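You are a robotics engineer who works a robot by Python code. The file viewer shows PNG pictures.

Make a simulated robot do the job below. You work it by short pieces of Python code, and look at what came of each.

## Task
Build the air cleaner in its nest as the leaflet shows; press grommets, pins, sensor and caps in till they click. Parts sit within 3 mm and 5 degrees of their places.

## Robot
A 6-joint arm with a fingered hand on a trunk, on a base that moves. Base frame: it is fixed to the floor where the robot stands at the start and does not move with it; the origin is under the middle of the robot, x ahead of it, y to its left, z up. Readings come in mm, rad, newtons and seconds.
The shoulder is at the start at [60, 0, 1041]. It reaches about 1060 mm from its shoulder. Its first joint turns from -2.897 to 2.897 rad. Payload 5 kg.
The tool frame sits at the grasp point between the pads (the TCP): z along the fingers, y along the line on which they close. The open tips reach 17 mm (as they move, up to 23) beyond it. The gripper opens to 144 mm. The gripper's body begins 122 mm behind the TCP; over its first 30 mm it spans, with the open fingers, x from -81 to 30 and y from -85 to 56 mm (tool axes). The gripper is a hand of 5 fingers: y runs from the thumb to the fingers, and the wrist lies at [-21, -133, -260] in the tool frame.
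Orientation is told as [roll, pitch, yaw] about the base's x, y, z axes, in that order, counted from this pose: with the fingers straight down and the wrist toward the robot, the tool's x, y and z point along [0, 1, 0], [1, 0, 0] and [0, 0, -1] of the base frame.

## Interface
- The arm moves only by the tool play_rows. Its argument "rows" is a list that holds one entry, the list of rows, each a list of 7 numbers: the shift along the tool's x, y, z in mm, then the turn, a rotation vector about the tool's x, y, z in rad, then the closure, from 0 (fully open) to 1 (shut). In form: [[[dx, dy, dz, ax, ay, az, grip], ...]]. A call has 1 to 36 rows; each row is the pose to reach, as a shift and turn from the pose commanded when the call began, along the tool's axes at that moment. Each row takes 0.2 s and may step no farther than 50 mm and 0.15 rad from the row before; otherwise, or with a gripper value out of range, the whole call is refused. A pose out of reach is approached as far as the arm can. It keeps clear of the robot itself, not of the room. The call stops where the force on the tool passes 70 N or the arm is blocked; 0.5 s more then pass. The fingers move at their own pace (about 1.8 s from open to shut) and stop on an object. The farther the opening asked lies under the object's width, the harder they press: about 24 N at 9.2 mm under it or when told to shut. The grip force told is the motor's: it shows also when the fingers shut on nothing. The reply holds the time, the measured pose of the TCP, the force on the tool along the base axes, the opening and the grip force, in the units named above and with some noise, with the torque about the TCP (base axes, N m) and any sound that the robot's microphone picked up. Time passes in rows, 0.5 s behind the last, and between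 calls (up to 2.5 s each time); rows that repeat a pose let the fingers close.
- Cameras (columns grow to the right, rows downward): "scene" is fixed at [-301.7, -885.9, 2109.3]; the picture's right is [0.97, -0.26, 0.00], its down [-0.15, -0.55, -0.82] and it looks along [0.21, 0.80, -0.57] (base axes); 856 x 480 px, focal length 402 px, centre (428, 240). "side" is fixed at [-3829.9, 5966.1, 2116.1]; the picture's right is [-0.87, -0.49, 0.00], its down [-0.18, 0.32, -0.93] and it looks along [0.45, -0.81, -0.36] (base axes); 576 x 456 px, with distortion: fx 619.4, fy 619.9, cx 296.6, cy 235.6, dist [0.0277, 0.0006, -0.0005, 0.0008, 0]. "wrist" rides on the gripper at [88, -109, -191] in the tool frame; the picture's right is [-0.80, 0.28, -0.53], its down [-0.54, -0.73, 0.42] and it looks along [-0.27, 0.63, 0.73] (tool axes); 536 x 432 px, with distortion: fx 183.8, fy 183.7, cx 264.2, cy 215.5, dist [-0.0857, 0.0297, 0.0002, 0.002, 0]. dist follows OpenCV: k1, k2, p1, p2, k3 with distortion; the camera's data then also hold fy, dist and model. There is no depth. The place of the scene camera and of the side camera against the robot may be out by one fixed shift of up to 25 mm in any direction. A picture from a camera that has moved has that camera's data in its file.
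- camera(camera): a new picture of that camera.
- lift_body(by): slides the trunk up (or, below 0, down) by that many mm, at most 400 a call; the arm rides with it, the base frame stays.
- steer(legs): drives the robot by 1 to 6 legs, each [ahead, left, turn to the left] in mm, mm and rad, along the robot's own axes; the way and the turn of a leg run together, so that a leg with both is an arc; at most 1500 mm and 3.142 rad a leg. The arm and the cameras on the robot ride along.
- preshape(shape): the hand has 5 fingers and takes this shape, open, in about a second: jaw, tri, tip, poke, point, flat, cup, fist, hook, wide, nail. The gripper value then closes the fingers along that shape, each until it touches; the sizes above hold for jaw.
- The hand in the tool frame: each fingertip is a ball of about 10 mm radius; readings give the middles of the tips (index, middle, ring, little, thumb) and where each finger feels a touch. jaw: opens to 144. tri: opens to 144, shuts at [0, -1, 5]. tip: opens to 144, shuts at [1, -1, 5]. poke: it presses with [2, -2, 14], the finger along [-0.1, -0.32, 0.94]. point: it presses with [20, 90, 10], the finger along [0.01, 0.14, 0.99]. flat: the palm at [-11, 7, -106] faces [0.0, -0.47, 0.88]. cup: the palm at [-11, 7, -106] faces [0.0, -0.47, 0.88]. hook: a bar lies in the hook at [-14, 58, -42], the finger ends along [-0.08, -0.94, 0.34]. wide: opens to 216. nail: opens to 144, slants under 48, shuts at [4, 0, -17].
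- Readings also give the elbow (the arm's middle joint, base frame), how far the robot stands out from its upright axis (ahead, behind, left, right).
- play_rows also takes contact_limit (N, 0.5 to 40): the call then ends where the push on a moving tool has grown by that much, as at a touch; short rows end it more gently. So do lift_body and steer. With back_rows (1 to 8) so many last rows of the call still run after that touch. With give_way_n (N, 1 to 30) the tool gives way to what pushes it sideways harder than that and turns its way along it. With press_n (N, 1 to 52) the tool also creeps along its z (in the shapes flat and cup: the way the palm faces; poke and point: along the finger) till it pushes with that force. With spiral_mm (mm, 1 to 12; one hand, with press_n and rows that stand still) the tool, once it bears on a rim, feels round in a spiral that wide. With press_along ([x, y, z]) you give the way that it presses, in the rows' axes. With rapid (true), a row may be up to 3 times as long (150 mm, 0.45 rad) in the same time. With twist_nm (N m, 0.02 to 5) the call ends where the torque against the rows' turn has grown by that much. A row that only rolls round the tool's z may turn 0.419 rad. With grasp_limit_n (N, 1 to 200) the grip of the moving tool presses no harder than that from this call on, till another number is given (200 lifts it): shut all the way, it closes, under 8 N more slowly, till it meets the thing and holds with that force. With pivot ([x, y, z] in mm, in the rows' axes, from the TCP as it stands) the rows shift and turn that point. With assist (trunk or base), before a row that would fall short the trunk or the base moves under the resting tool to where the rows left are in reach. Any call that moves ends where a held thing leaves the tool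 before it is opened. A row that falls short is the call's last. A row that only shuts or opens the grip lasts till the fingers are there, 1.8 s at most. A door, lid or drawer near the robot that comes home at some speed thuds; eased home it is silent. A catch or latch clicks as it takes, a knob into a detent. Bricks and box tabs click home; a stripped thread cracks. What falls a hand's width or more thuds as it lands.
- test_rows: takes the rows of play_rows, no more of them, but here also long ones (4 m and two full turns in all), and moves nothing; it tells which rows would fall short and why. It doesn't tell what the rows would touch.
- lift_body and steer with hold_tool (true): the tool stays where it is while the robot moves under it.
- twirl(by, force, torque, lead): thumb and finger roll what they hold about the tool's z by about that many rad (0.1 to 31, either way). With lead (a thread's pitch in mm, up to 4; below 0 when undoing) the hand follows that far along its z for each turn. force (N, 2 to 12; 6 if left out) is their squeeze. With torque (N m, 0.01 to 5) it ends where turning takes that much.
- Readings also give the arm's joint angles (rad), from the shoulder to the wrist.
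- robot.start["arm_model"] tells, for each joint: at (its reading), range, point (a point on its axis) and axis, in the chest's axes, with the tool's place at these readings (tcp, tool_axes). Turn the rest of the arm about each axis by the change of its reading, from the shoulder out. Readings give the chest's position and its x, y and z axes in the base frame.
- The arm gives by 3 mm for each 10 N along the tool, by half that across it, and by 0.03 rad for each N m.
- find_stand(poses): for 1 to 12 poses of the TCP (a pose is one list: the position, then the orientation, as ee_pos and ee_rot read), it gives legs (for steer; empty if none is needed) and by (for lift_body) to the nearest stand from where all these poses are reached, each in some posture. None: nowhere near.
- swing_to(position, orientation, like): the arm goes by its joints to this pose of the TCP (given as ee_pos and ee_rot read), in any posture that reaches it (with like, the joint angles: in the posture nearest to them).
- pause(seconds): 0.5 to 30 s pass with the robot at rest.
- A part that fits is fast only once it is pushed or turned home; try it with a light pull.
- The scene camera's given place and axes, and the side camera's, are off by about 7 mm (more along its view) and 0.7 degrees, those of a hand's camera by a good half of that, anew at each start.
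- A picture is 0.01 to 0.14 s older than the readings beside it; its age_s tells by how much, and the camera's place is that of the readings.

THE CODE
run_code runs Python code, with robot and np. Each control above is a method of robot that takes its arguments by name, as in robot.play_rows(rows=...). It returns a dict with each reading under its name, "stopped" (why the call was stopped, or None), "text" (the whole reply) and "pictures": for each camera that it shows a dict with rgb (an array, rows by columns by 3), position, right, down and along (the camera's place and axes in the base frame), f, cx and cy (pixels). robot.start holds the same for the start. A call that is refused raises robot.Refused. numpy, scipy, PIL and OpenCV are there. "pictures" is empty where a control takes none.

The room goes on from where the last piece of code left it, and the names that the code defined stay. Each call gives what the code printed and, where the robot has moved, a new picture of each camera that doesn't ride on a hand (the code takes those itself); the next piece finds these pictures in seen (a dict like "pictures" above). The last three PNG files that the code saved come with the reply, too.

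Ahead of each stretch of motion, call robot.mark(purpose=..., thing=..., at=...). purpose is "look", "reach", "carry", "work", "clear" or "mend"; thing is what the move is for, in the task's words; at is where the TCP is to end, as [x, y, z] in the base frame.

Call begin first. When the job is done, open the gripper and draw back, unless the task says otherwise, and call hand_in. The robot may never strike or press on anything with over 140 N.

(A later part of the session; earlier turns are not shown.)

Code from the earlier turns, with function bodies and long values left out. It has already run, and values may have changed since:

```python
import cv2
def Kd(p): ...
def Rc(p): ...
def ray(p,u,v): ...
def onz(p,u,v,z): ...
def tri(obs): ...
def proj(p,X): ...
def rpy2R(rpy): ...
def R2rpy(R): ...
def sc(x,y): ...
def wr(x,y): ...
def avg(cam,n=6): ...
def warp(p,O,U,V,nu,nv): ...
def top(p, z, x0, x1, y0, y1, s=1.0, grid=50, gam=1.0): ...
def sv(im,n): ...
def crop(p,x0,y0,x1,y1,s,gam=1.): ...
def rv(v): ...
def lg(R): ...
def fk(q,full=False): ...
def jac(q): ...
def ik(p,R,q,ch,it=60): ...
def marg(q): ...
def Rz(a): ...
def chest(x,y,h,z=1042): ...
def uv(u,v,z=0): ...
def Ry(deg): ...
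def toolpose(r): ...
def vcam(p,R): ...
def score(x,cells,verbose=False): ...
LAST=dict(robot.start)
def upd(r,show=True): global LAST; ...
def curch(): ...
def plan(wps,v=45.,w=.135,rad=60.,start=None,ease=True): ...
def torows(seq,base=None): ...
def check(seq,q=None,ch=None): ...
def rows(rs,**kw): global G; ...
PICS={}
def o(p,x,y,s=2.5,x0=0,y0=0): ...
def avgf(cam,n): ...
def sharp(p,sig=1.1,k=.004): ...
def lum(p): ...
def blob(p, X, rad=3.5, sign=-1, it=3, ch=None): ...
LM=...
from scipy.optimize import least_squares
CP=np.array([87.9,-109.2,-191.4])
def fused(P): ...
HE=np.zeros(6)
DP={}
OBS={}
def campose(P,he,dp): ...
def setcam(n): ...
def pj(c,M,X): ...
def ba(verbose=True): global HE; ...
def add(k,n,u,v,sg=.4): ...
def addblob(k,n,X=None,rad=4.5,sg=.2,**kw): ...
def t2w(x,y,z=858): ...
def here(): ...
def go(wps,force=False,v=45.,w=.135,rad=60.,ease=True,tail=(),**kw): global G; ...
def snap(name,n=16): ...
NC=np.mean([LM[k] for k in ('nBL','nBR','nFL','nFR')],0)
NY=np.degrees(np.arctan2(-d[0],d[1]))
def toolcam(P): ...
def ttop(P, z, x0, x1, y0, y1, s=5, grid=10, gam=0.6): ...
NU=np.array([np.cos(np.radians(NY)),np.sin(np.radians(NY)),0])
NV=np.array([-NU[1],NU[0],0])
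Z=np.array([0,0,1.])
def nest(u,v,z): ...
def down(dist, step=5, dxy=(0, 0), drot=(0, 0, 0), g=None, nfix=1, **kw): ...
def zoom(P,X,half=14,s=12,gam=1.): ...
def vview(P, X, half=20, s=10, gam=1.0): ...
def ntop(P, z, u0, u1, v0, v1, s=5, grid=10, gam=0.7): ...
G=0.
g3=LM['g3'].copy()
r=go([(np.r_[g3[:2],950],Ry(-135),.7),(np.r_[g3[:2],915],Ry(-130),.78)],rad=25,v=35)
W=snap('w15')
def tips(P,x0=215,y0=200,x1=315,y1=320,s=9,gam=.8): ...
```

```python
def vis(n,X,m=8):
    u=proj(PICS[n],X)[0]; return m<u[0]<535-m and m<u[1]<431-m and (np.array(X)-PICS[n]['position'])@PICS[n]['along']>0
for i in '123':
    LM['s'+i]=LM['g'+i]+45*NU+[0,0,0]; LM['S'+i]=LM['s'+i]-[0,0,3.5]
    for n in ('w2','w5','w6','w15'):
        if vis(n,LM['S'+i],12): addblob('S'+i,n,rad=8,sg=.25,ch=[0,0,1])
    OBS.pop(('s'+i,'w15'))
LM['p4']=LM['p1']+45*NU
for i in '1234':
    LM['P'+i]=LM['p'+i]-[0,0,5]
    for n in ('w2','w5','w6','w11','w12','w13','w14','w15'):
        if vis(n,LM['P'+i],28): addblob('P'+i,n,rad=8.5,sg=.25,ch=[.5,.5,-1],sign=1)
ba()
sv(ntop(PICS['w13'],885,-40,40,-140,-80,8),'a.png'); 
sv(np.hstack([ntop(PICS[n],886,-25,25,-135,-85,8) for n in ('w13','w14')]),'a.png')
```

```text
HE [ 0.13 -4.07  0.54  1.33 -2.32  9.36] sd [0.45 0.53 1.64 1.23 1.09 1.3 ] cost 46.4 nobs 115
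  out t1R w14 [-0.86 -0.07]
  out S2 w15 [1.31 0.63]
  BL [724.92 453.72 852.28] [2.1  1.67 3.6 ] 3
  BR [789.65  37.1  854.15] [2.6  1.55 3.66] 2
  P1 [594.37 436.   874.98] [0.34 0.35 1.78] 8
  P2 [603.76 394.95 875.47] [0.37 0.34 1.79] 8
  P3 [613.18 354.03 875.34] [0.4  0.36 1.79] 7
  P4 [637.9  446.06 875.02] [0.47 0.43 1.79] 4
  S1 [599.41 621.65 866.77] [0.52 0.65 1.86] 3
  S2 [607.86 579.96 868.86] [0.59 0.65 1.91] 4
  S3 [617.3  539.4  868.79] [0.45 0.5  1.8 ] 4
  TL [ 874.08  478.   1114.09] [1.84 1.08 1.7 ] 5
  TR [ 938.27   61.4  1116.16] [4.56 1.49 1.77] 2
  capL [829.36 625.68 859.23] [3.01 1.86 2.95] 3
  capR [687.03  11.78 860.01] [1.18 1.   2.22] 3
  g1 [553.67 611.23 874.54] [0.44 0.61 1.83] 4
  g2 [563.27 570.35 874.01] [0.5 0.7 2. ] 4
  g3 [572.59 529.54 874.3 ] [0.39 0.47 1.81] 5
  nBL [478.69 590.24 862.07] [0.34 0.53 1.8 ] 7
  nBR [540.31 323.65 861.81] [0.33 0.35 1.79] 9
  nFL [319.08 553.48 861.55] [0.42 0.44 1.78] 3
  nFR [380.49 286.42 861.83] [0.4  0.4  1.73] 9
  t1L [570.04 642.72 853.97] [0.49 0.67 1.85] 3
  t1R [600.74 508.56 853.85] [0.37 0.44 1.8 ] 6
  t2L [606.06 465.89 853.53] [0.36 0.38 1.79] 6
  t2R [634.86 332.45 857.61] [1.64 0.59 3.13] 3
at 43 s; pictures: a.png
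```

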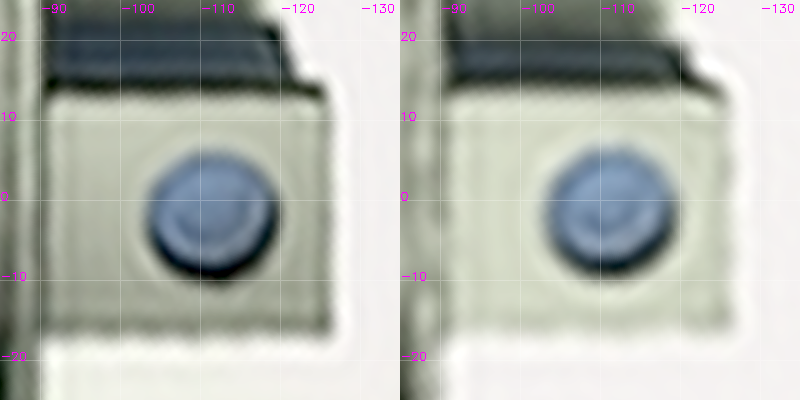

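```python
def setnest():
    global NC,NY,NU,NV
    NC=np.mean([LM[k] for k in ('nBL','nBR','nFL','nFR')],0); d=LM['nBL']-LM['nBR']+LM['nFL']-LM['nFR']; NY=np.degrees(np.arctan2(-d[0],d[1]))
    NU=np.array([np.cos(np.radians(NY)),np.sin(np.radians(NY)),0]); NV=np.array([-NU[1],NU[0],0])
setnest()
def descend(xy,zend,zslow,off=(0,0),g=None,fast=5,slow=1.5,R=None,nfix=2,**kw):
    # bring the tool point off=(x,y) over xy in the first rows and go straight down to zend
    p,R_=here(); g=G if g is None else g; Rt=R_ if R is None else R
    d=np.r_[xy[:2],0]-Rt@np.r_[off,0]-p; d[2]=0; dr=lg(R_.T@Rt)
    zs=[];z=p[2]
    while z>zend+1e-6:
        z=max(z-(fast if z-fast>=zslow-1 else slow),zend); zs.append(z)
    print('corr',d[:2],'rows',len(zs))
    return rows([[*(R_.T@(d*min(1,(i+1)/nfix)+[0,0,z-p[2]])),*(dr*min(1,(i+1)/nfix)),g] for i,z in enumerate(zs)],**kw)
def ft(): f=np.array(LAST['fingertips']); return f[0],f[4]
r=descend(LM['g3'],876,885,off=(1.3,-3.3),contact_limit=3); print(ft())
W=snap('w16'); print(W['tcp']); sv(tips(W),'a.png')
```

```text
corr [-3.55 -3.65] rows 13
t 45.8 p [569.9 526.5 885.1] rpy [  -0.11    0.06 -130.29] F [0.6, -0.4, 2.0] w 30.6 gf 0.0 stop stopped in row 10: the force on the tool changed by as much as was asked; the commanded pose now lies on the row's line, as far along as the tool got | touch: [-, -, -, -, [6.0, -31.8, 18.0]] / joints allow a turn about the tool's z of: [1.222, -2.443] / stopped in row 10: the force on the tool changed by as much as was asked; the commanded pose now lies on the row's line, as far along as the tool got
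(array([-0.1, 24.6,  5.2]), array([  0.4, -26.6,   5.3]))
[568.89 527.18 885.08]
at 46 s; pictures: scene, side, a.png
```

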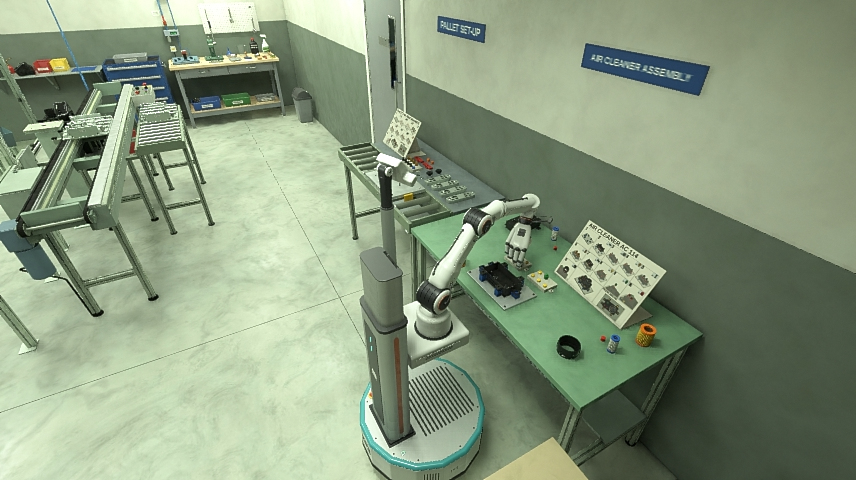

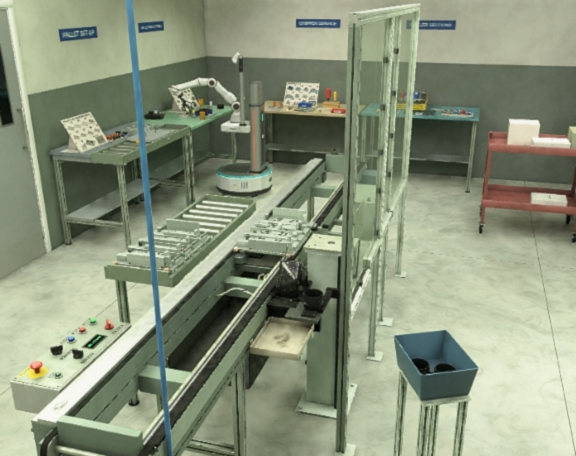

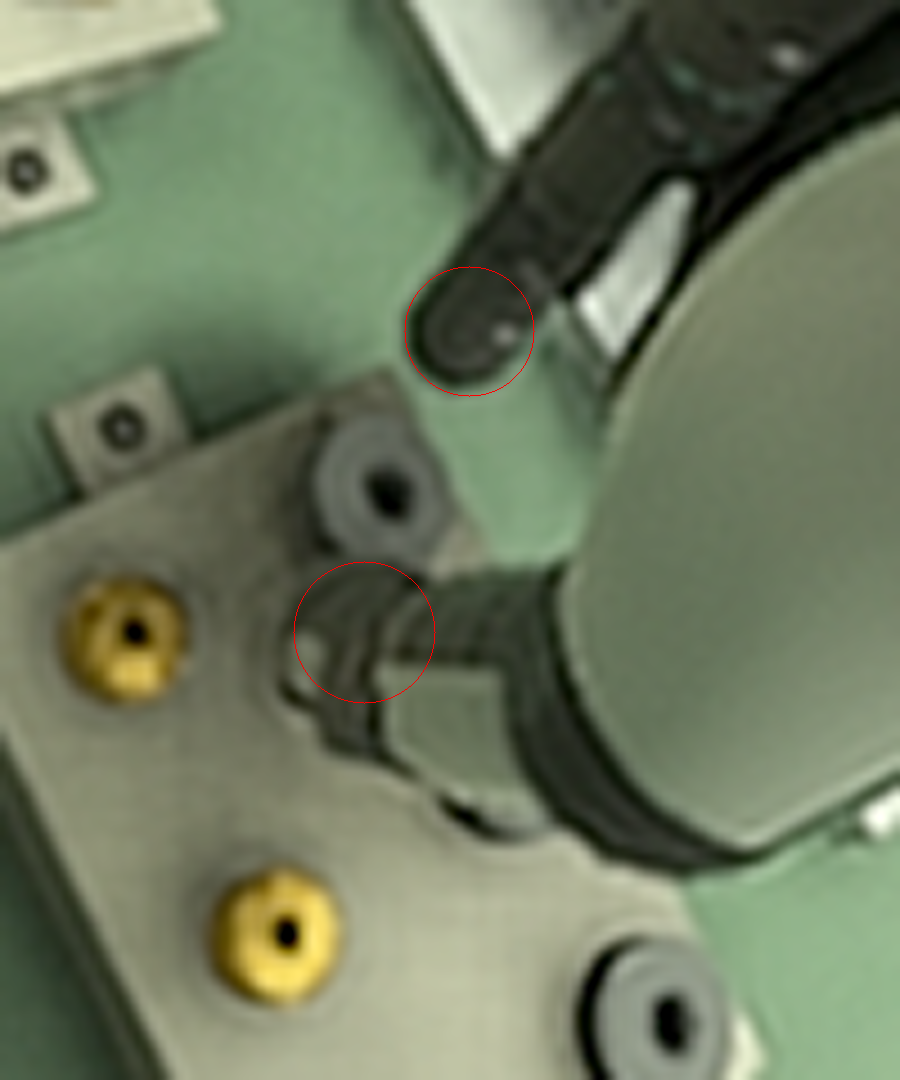

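```python
for k in ('t2L','t1R','t1L','g1'): addblob(k,'w16',rad=4.2,sg=.25)
addblob('g3','w16',rad=4.2,sg=.3)
for i in '123': LM['s'+i]=onz(PICS['w15'],*proj(PICS['w15'],{'1':[597.87,621.42,873.83],'2':[607.14,580.34,873.45],'3':[616.68,539.28,873.48]}[i])[0],873.7); print(blob(W,LM['s'+i],2.8)[1],LM['s'+i])
robot.mark(purpose='reach',thing='grommet',at=[573,530,870])
r=rows([[0,-1.5,-8,0,0,0,.78],[-1,-3,-18,0,0,0,.78]])
r=upd(robot.preshape(shape='nail')); G=0.; print(r['fingertips'])
r=rows([[0,0,0,0,0,0,.76]]); print(r['fingertips'])
W=snap('w17'); print(W['tcp']); sv(tips(W),'a.png')
```

```text
[597.02 621.1  873.7 ] [597.8  621.45 873.7 ]
[606.6  579.55 873.7 ] [607.26 580.32 873.7 ]
[615.88 538.56 873.7 ] [616.77 539.3  873.7 ]
t 46.7 p [571.2 530.4 902.6] rpy [  -0.23   -0.17 -130.35] F [-0.7, -0.1, -0.3] w 30.5 gf 0.0 stop None | joints allow a turn about the tool's z of: [1.222, -2.443]
t 47.6 p [571.7 530.1 903. ] rpy [  -0.23   -0.17 -130.35] F [0.3, 0.9, 0.6] w 132.8 gf 0.1 stop None | 
[[0.0, 77.0, 4.5], [-12.3, -5.4, -67.1], [-34.1, -10.0, -78.2], [-52.5, -10.5, -87.5], [0.6, -81.9, 3.0]]
t 49.4 p [571.7 530.1 903. ] rpy [  -0.23   -0.17 -130.35] F [0.4, 0.6, -0.2] w 42.9 gf 0.1 stop None | mean force: [0.21, -0.15, 0.05] / joints allow a turn about the tool's z of: [1.222, -2.443]
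[[3.2, 28.4, -16.1], [-12.3, -5.4, -67.1], [-34.1, -10.0, -78.2], [-52.5, -10.5, -87.5], [3.1, -33.2, -17.0]]
[571.66 529.38 903.  ]
at 50 s; pictures: scene, side, a.png
```

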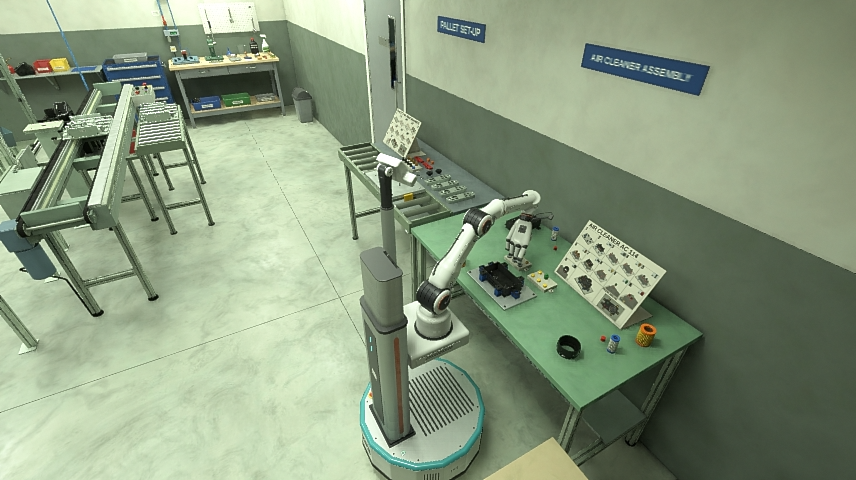

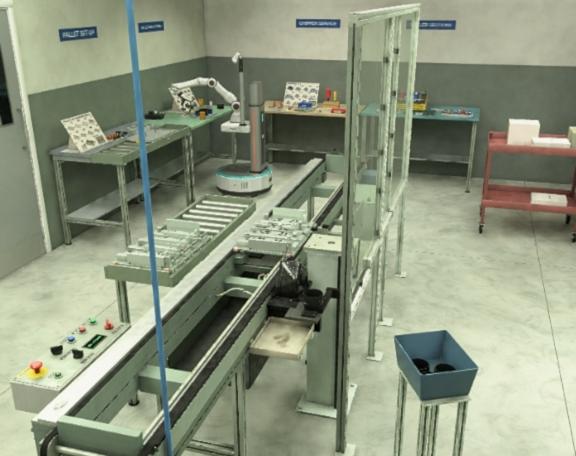

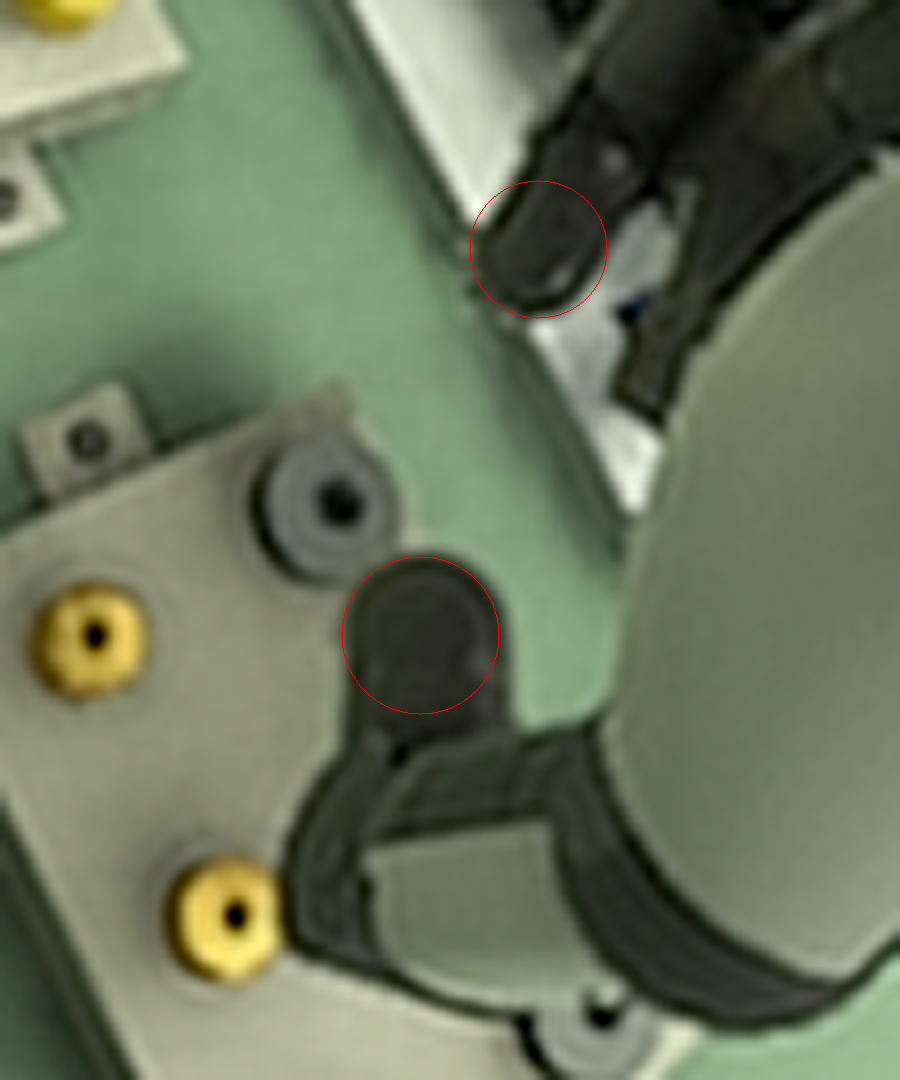

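```python
W=snap('w17',60); Ws=sharp(W,1.1,.0015); T=toolcam(Ws)
s=16;x0,y0=250,205
im=crop(Ws,x0,y0,295,290,s,.55)
def mark(im,T,X,x0,y0,s,c=(255,0,0),r=3):
    for u in proj(T,X): cv2.circle(im,(int((u[0]+.5-x0)*s),int((u[1]+.5-y0)*s)),r,c,-1)
I,Tm=ft()
for a,b,c in [(4,11,(255,0,0)),(7,9,(0,0,255)),(10,6,(255,255,0))]:
    mark(im,T,[I+[dx,-a,b] for dx in (-5,0,5)],x0,y0,s,c); mark(im,T,[Tm+[dx,a*1.1,b*1.1] for dx in (-5.5,0,5.5)],x0,y0,s,c)
mark(im,T,[I,Tm],x0,y0,s,(0,255,0))
Sx=avg('scene',30); u=proj(Sx,W['tcp'])[0].astype(int)
sv(im,'a.png'); sv(crop(Sx,u[0]-30,u[1]-50,u[0]+30,u[1]+22,14,.7),'b.png')
```

```text
at 50 s; pictures: a.png, b.png
```

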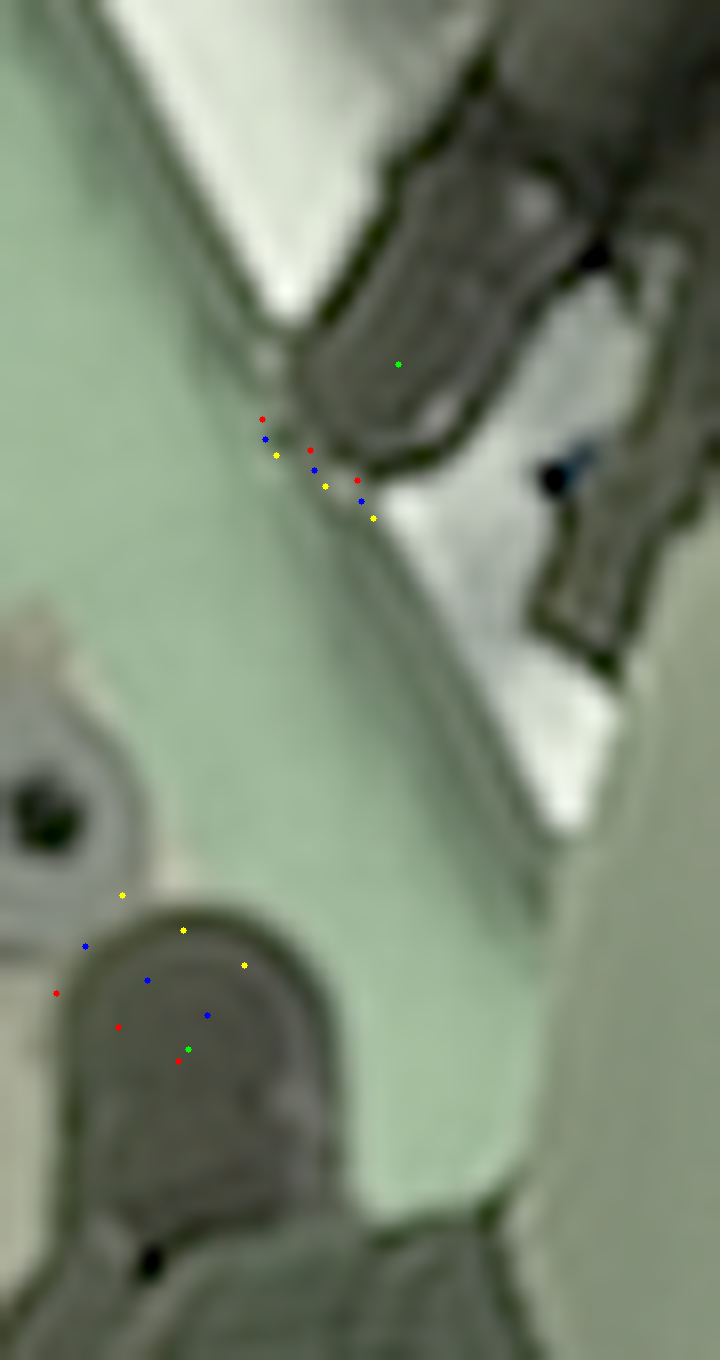

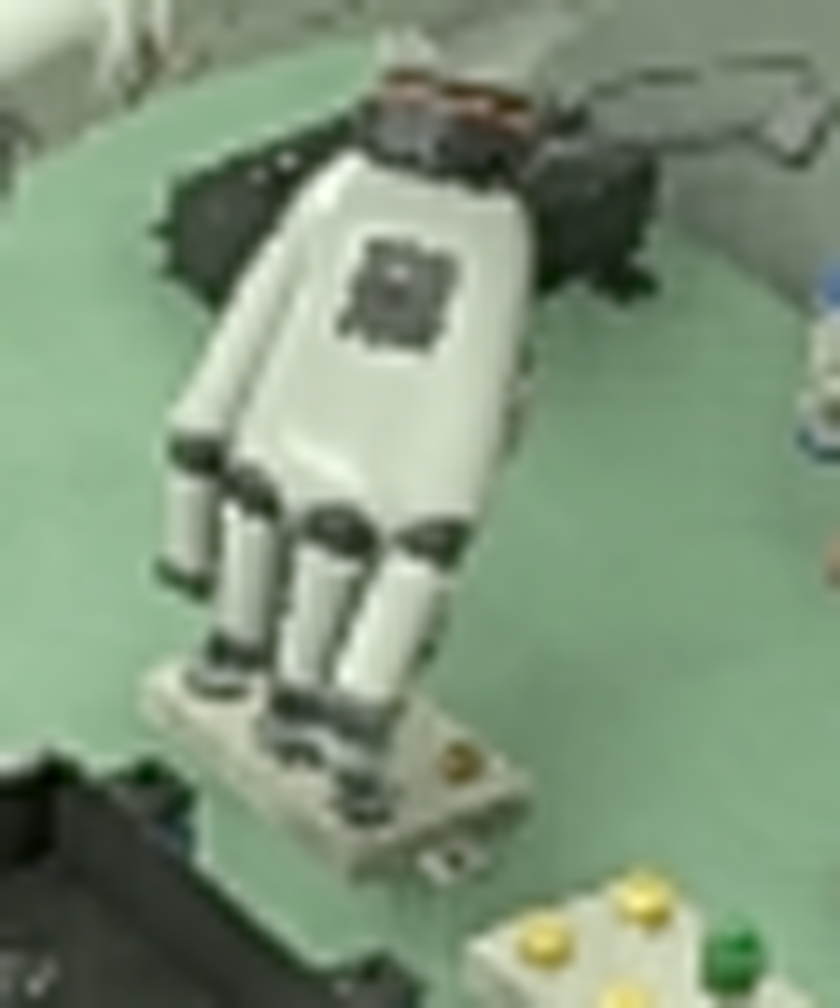

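```python
for k in ('t2L','t1R','t1L','g3'): addblob(k,'w17',rad=4.2,sg=.25)
ba(False); print(W['tcp'],LM['g3'])
r=descend(LM['g3'],866,876,off=(3.1,-1.4),g=.835,contact_limit=3); print(ft())
W=snap('w18'); print(W['tcp']); sv(tips(W),'a.png')
```

```text
HE [ 0.15 -4.01  0.51  1.33 -2.47  9.38] sd [0.44 0.52 1.64 1.22 1.05 1.24] cost 52.5 nobs 124
  out t1R w2 [-0.53  0.05]
  out t1R w14 [-0.67 -0.07]
  out S2 w15 [1.27 0.63]
[571.85 529.64 902.86] [572.45 529.23 874.77]
corr [-2.67  0.53] rows 13
t 52.4 p [567.4 530.1 865.3] rpy [  -0.23   -0.17 -130.35] F [-0.3, -0.5, -0.5] w 23.3 gf 0.1 stop None | joints allow a turn about the tool's z of: [1.222, -2.443]
(array([  3. ,  21.5, -16. ]), array([  2.6, -22.7, -18.5]))
[567.8  529.72 865.67]
at 52 s; pictures: scene, side, a.png
```

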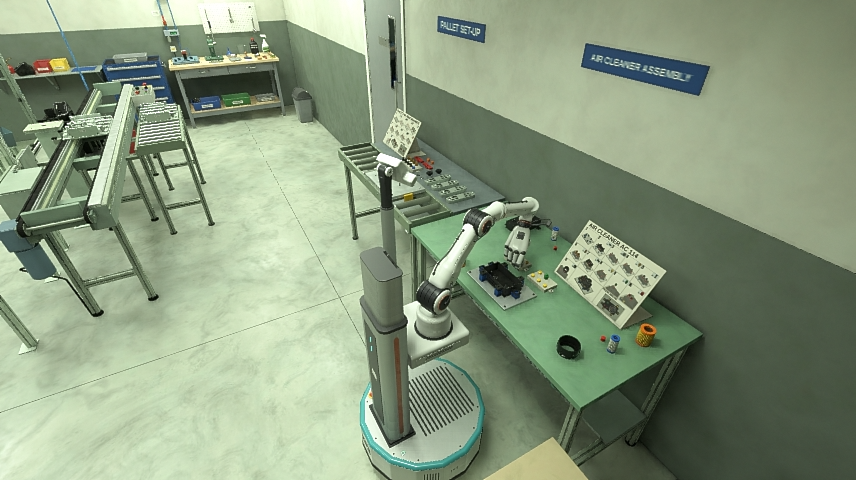

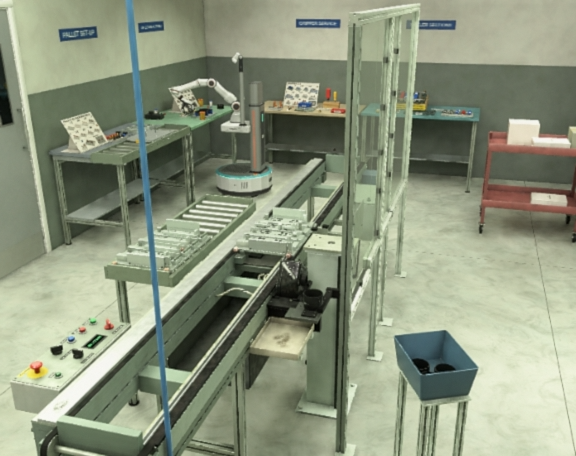

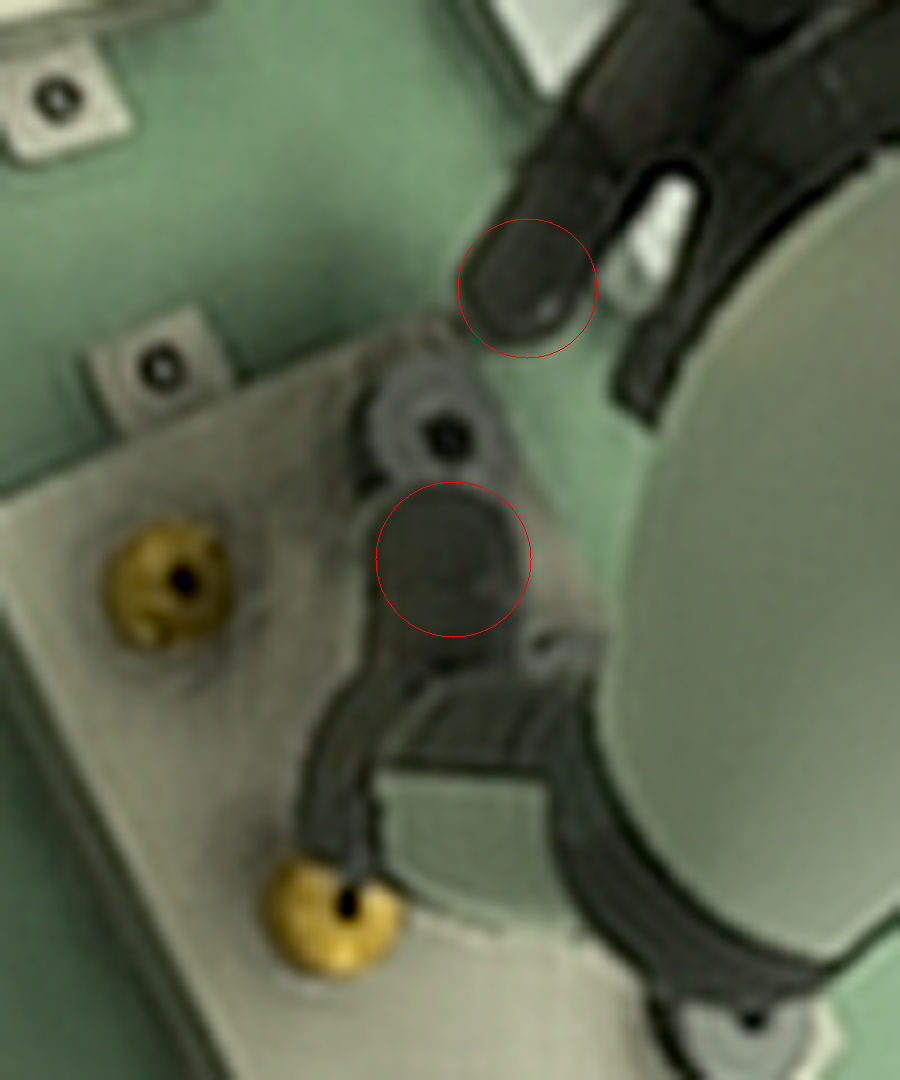

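```python
for k in ('t2L','t1R','g3'): addblob(k,'w18',rad=4.2,sg=.25)
ba(False)
def intool(P,X): return P['R'].T@(np.array(X)-P['tcp'])
e=intool(W,LM['g3']); print(e)
dx,dy=e[0]-2.9,e[1]+.8
r=rows([[dx,dy,0,0,0,0,.79]]*4,press_n=3); print(ft())
W=snap('w19'); print(W['tcp']); sv(tips(W),'a.png')
```

```text
HE [ 0.15 -3.99  0.53  1.36 -2.51  9.43] sd [0.44 0.52 1.64 1.22 1.04 1.23] cost 62.2 nobs 127
  out t1R w14 [-0.73 -0.07]
  out S2 w15 [1.3  0.63]
  out t1R w17 [-0.36 -0.63]
  out g3 w18 [-0.08 -1.26]
[ 3.97 -2.96 -9.12]
t 53.5 p [568.9 530.2 860.7] rpy [  -0.11   -0.17 -130.35] F [-0.1, -0.2, 1.5] w 28.5 gf 0.0 stop None | mean force: [-0.02, 0.09, 0.19] / touch: [[9.2, 20.3, -5.6], -, -, -, -] / joints allow a turn about the tool's z of: [1.222, -2.443]
(array([  4.1,  25.6, -15.9]), array([  3.3, -25.5, -18.5]))
[568.82 530.79 860.46]
at 54 s; pictures: scene, side, a.png
```

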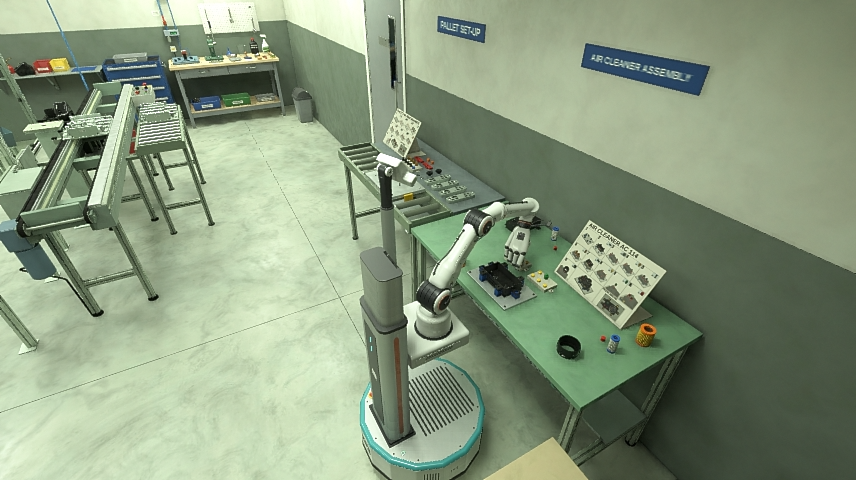

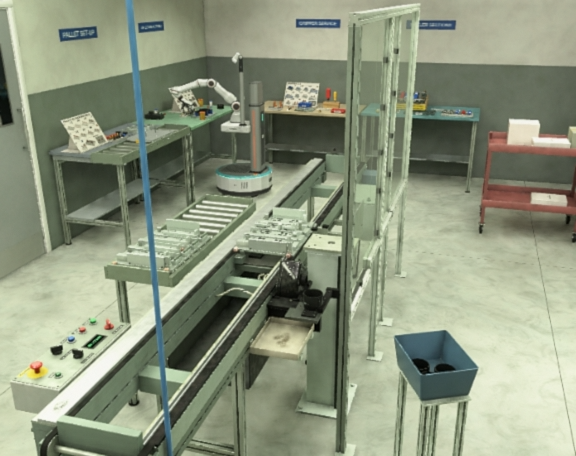

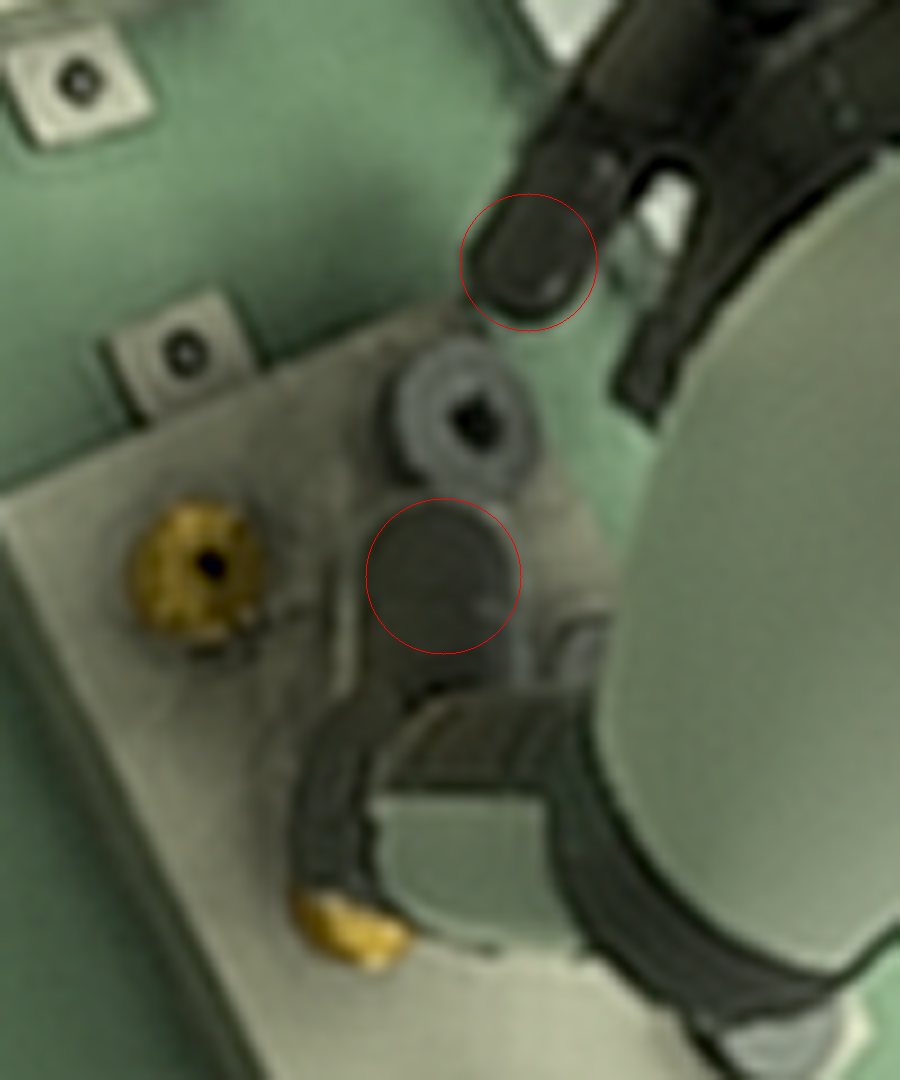

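```python
r=rows([[0,0,0,0,0,0,.79]]*3+[[0,0,0,0,0,0,1.]],press_n=3,grasp_limit_n=5); print(ft())
W=snap('w20'); print(W['tcp']); sv(tips(W),'a.png')
```

```text
t 55.4 p [569.3 530.3 860.5] rpy [  -0.11   -0.11 -130.35] F [-0.4, -0.5, 0.7] w 18.7 gf 4.9 stop None | mean force: [-0.22, -0.36, 2.78] / touch: [[4.8, 11.0, -12.4], -, -, -, [3.8, -12.8, -15.3]] / joints allow a turn about the tool's z of: [1.222, -2.443]
(array([  3.9,  18.4, -15.2]), array([  3.6, -22.2, -18. ]))
[569.2  530.82 860.23]
at 55 s; pictures: scene, side, a.png
```

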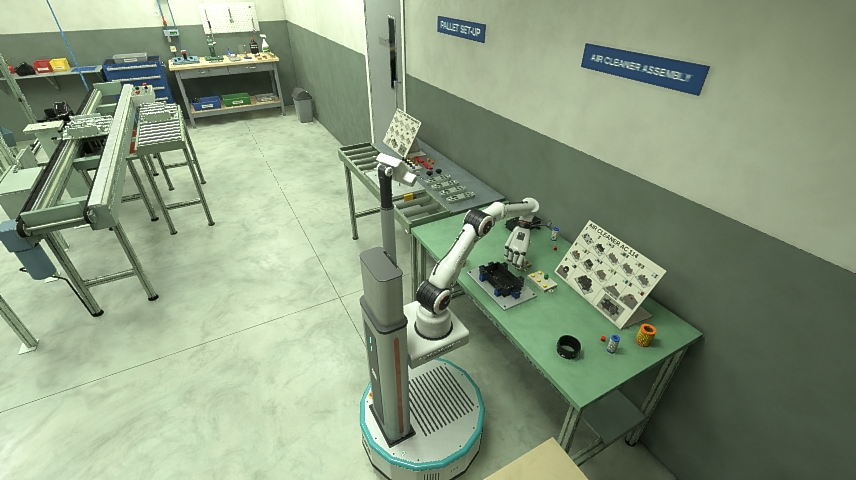

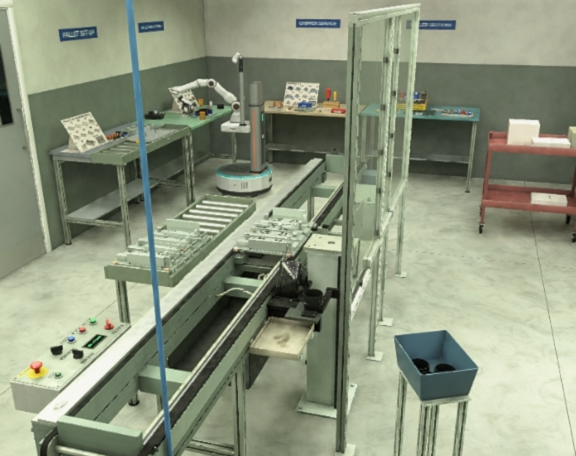

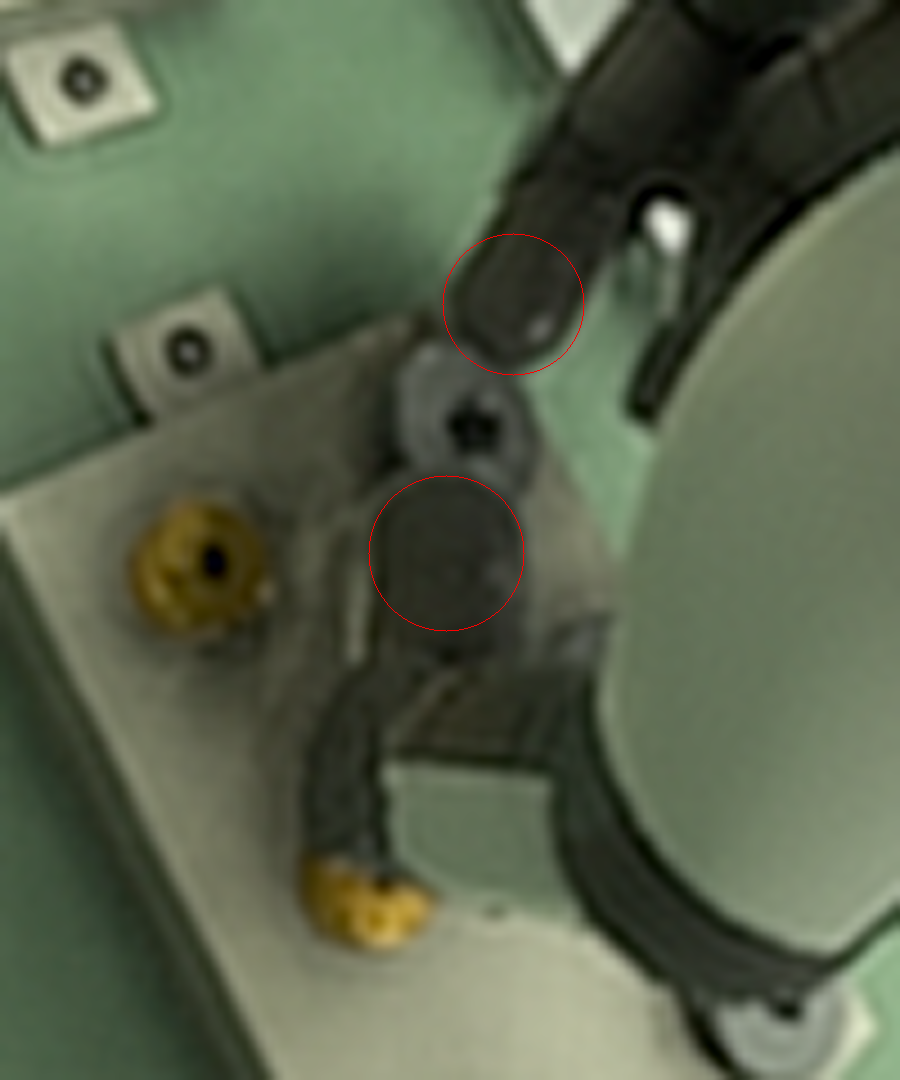

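```python
robot.mark(purpose='carry',thing='grommet',at=nest(0,-111,885).tolist())
r=rows([[0,0,-z,0,0,0,1] for z in (4,11,19,27)]); print(ft())
W=snap('w21'); print(W['tcp'])
sv(np.hstack([ttop(PICS[n],-15,-25,30,-30,30,12,5,.7) for n in ('w20','w21')]),'a.png')
```

```text
t 56.6 p [571.5 531.3 887.3] rpy [  -0.23   -0.11 -130.35] F [0.1, -0.3, 0.2] w 18.0 gf 4.5 stop None | touch: [[3.5, 10.7, -14.8], -, -, -, [3.5, -11.8, -13.8]] / joints allow a turn about the tool's z of: [1.222, -2.443]
(array([  3.9,  18.4, -15.2]), array([  3.3, -21.6, -18.1]))
[571.   531.3  886.59]
at 57 s; pictures: scene, side, a.png
```

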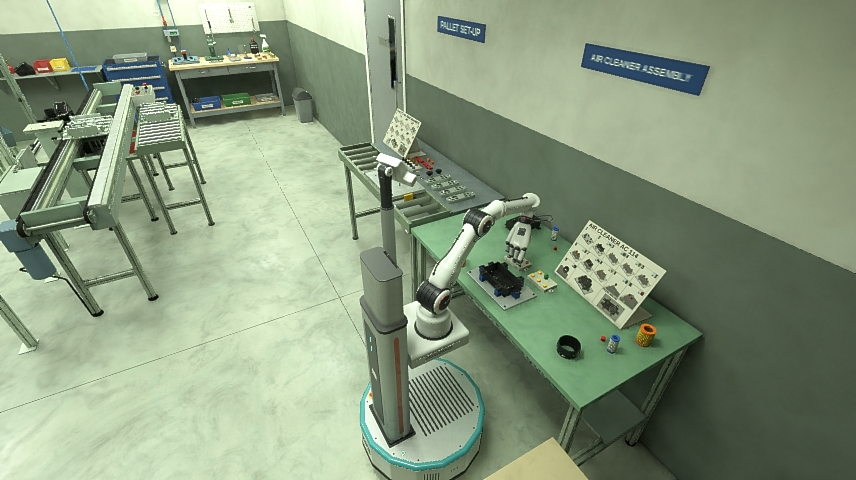

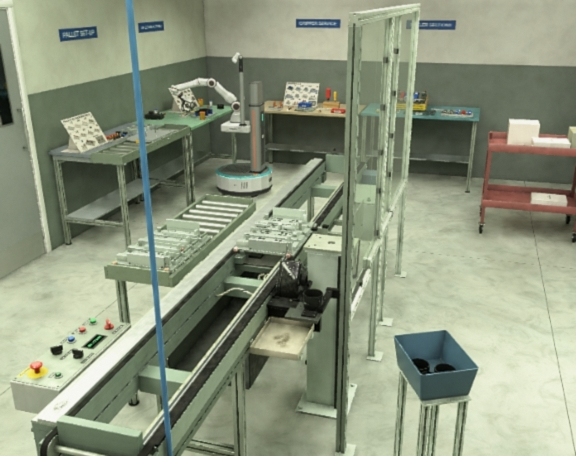

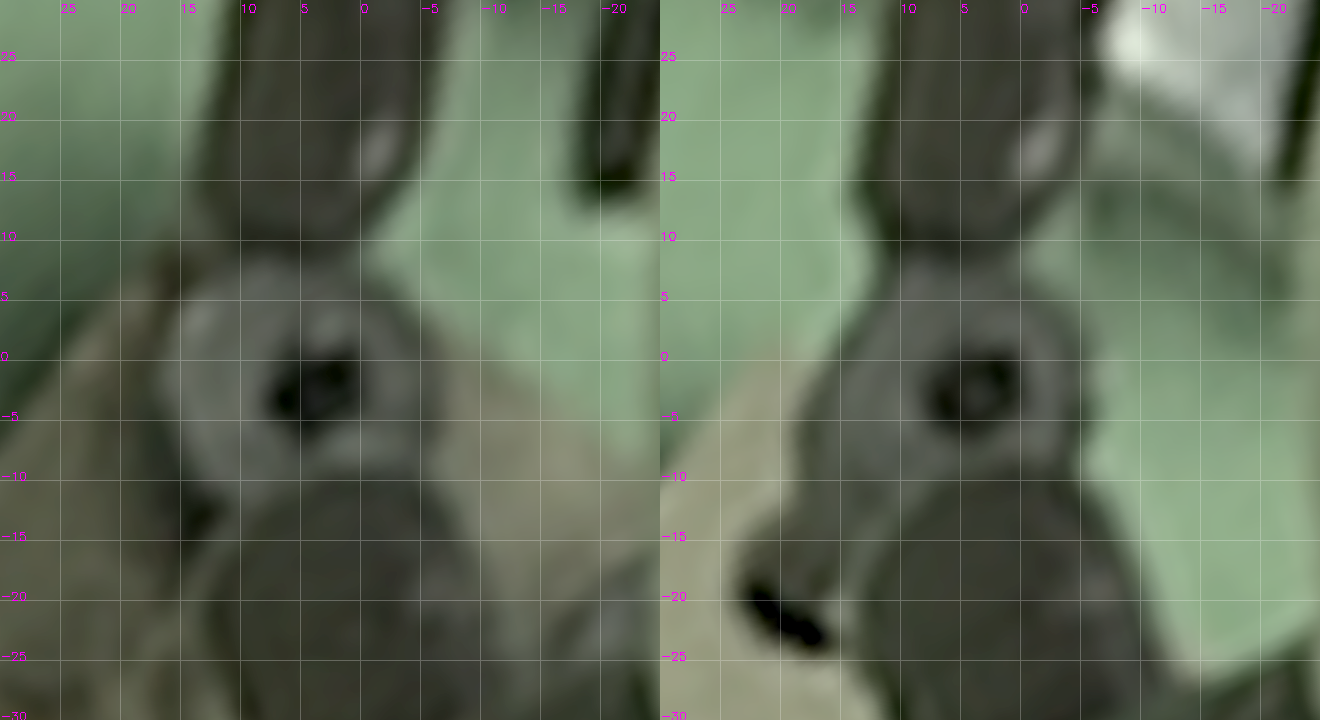

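```python
setnest()
def over(xy,z,R,off): return np.r_[xy[:2],z]-R@np.r_[off[:2],0]
EAR={'R':nest(-.6,-111.1,887.5)}
Rt=Ry(NY-180)
r=go([([552,500,925],Ry(-140)),(over(EAR['R'],925,Rt,(3.3,-1.5)),Rt)],v=40,rad=40); print(ft())
def snapl(name,keys=('nFR','nBR','nBL','nFL','t1R','t1L','t2L'),n=16,tol=2.2):
    P=snap(name,n); ok=[]
    for k in keys:
        if not vis(name,LM[k],10): continue
        rad=5 if k[0]=='n' else 4.2
        u,X,c=blob(P,LM[k],rad)
        if u is None: continue
        # must look like a lone dark spot on a bright ground
        im=warp(P,X+[7,7,0],[0,-.5,0],[-.5,0,0],29,29).mean(2); yy,xx=np.mgrid[-14:15,-14:15]; rr=np.hypot(xx,yy)/2
        ring=im[(rr>5.3)&(rr<6.5)]; cen=im[rr<2.8].mean()
        if np.linalg.norm(X-LM[k])<tol and ring.min()>cen+.35*(np.median(ring)-cen) and np.median(ring)-cen>35: add(k,name,*u,.25); ok.append(k)
    if ok: localise(name)
    print(name,ok,P['tcp'],np.degrees(R2rpy(P['R'])))
    return P
def localise(name):
    P=PICS[name]; ks=[k for (k,n) in OBS if n==name]; X=np.array([LM[k] for k in ks]); O=np.array([OBS[k,name] for k in ks])
    def f(dp):
        _,_,c,M=campose(P,HE,dp); return np.r_[dp/[.6,.6,.6,1,1,1],((pj(c,M,X)-O[:,:2])/O[:,2:]).ravel()]
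    DP[name]=least_squares(f,np.zeros(6),loss='soft_l1',f_scale=2).x; setcam(name)
W=snapl('w22')
sv(np.hstack([ttop(W,-13.5,-25,30,-30,30,12,5,.7),ntop(W,887.5,-30,30,-140,-85,12,5)]),'a.png'); sv(crop(W,120,140,360,380,4,.8),'b.png')
```

```text
rows 8 maxerr 0.0000 minsv 0.18 minmarg 0.32 maxdq 0.11 qend [ 0.12  0.24  0.    1.72 -0.91  2.3   2.2 ]
t 59.4 p [451.5 332.3 925.2] rpy [  -0.06    0.17 -166.56] F [-0.8, -0.2, 0.0] w 18.0 gf 4.5 stop None | touch: [[3.6, 10.9, -13.9], -, -, -, [3.5, -11.9, -13.4]] / joints allow a turn about the tool's z of: [0.873, -2.618]
(array([  3.9,  18.4, -15.2]), array([  3.3, -21.6, -18.1]))
w22 ['nFR', 'nBR', 'nBL'] [451.64 333.01 925.88] [   0.02    0.18 -166.56]
at 59 s; pictures: scene, side, a.png, b.png
```

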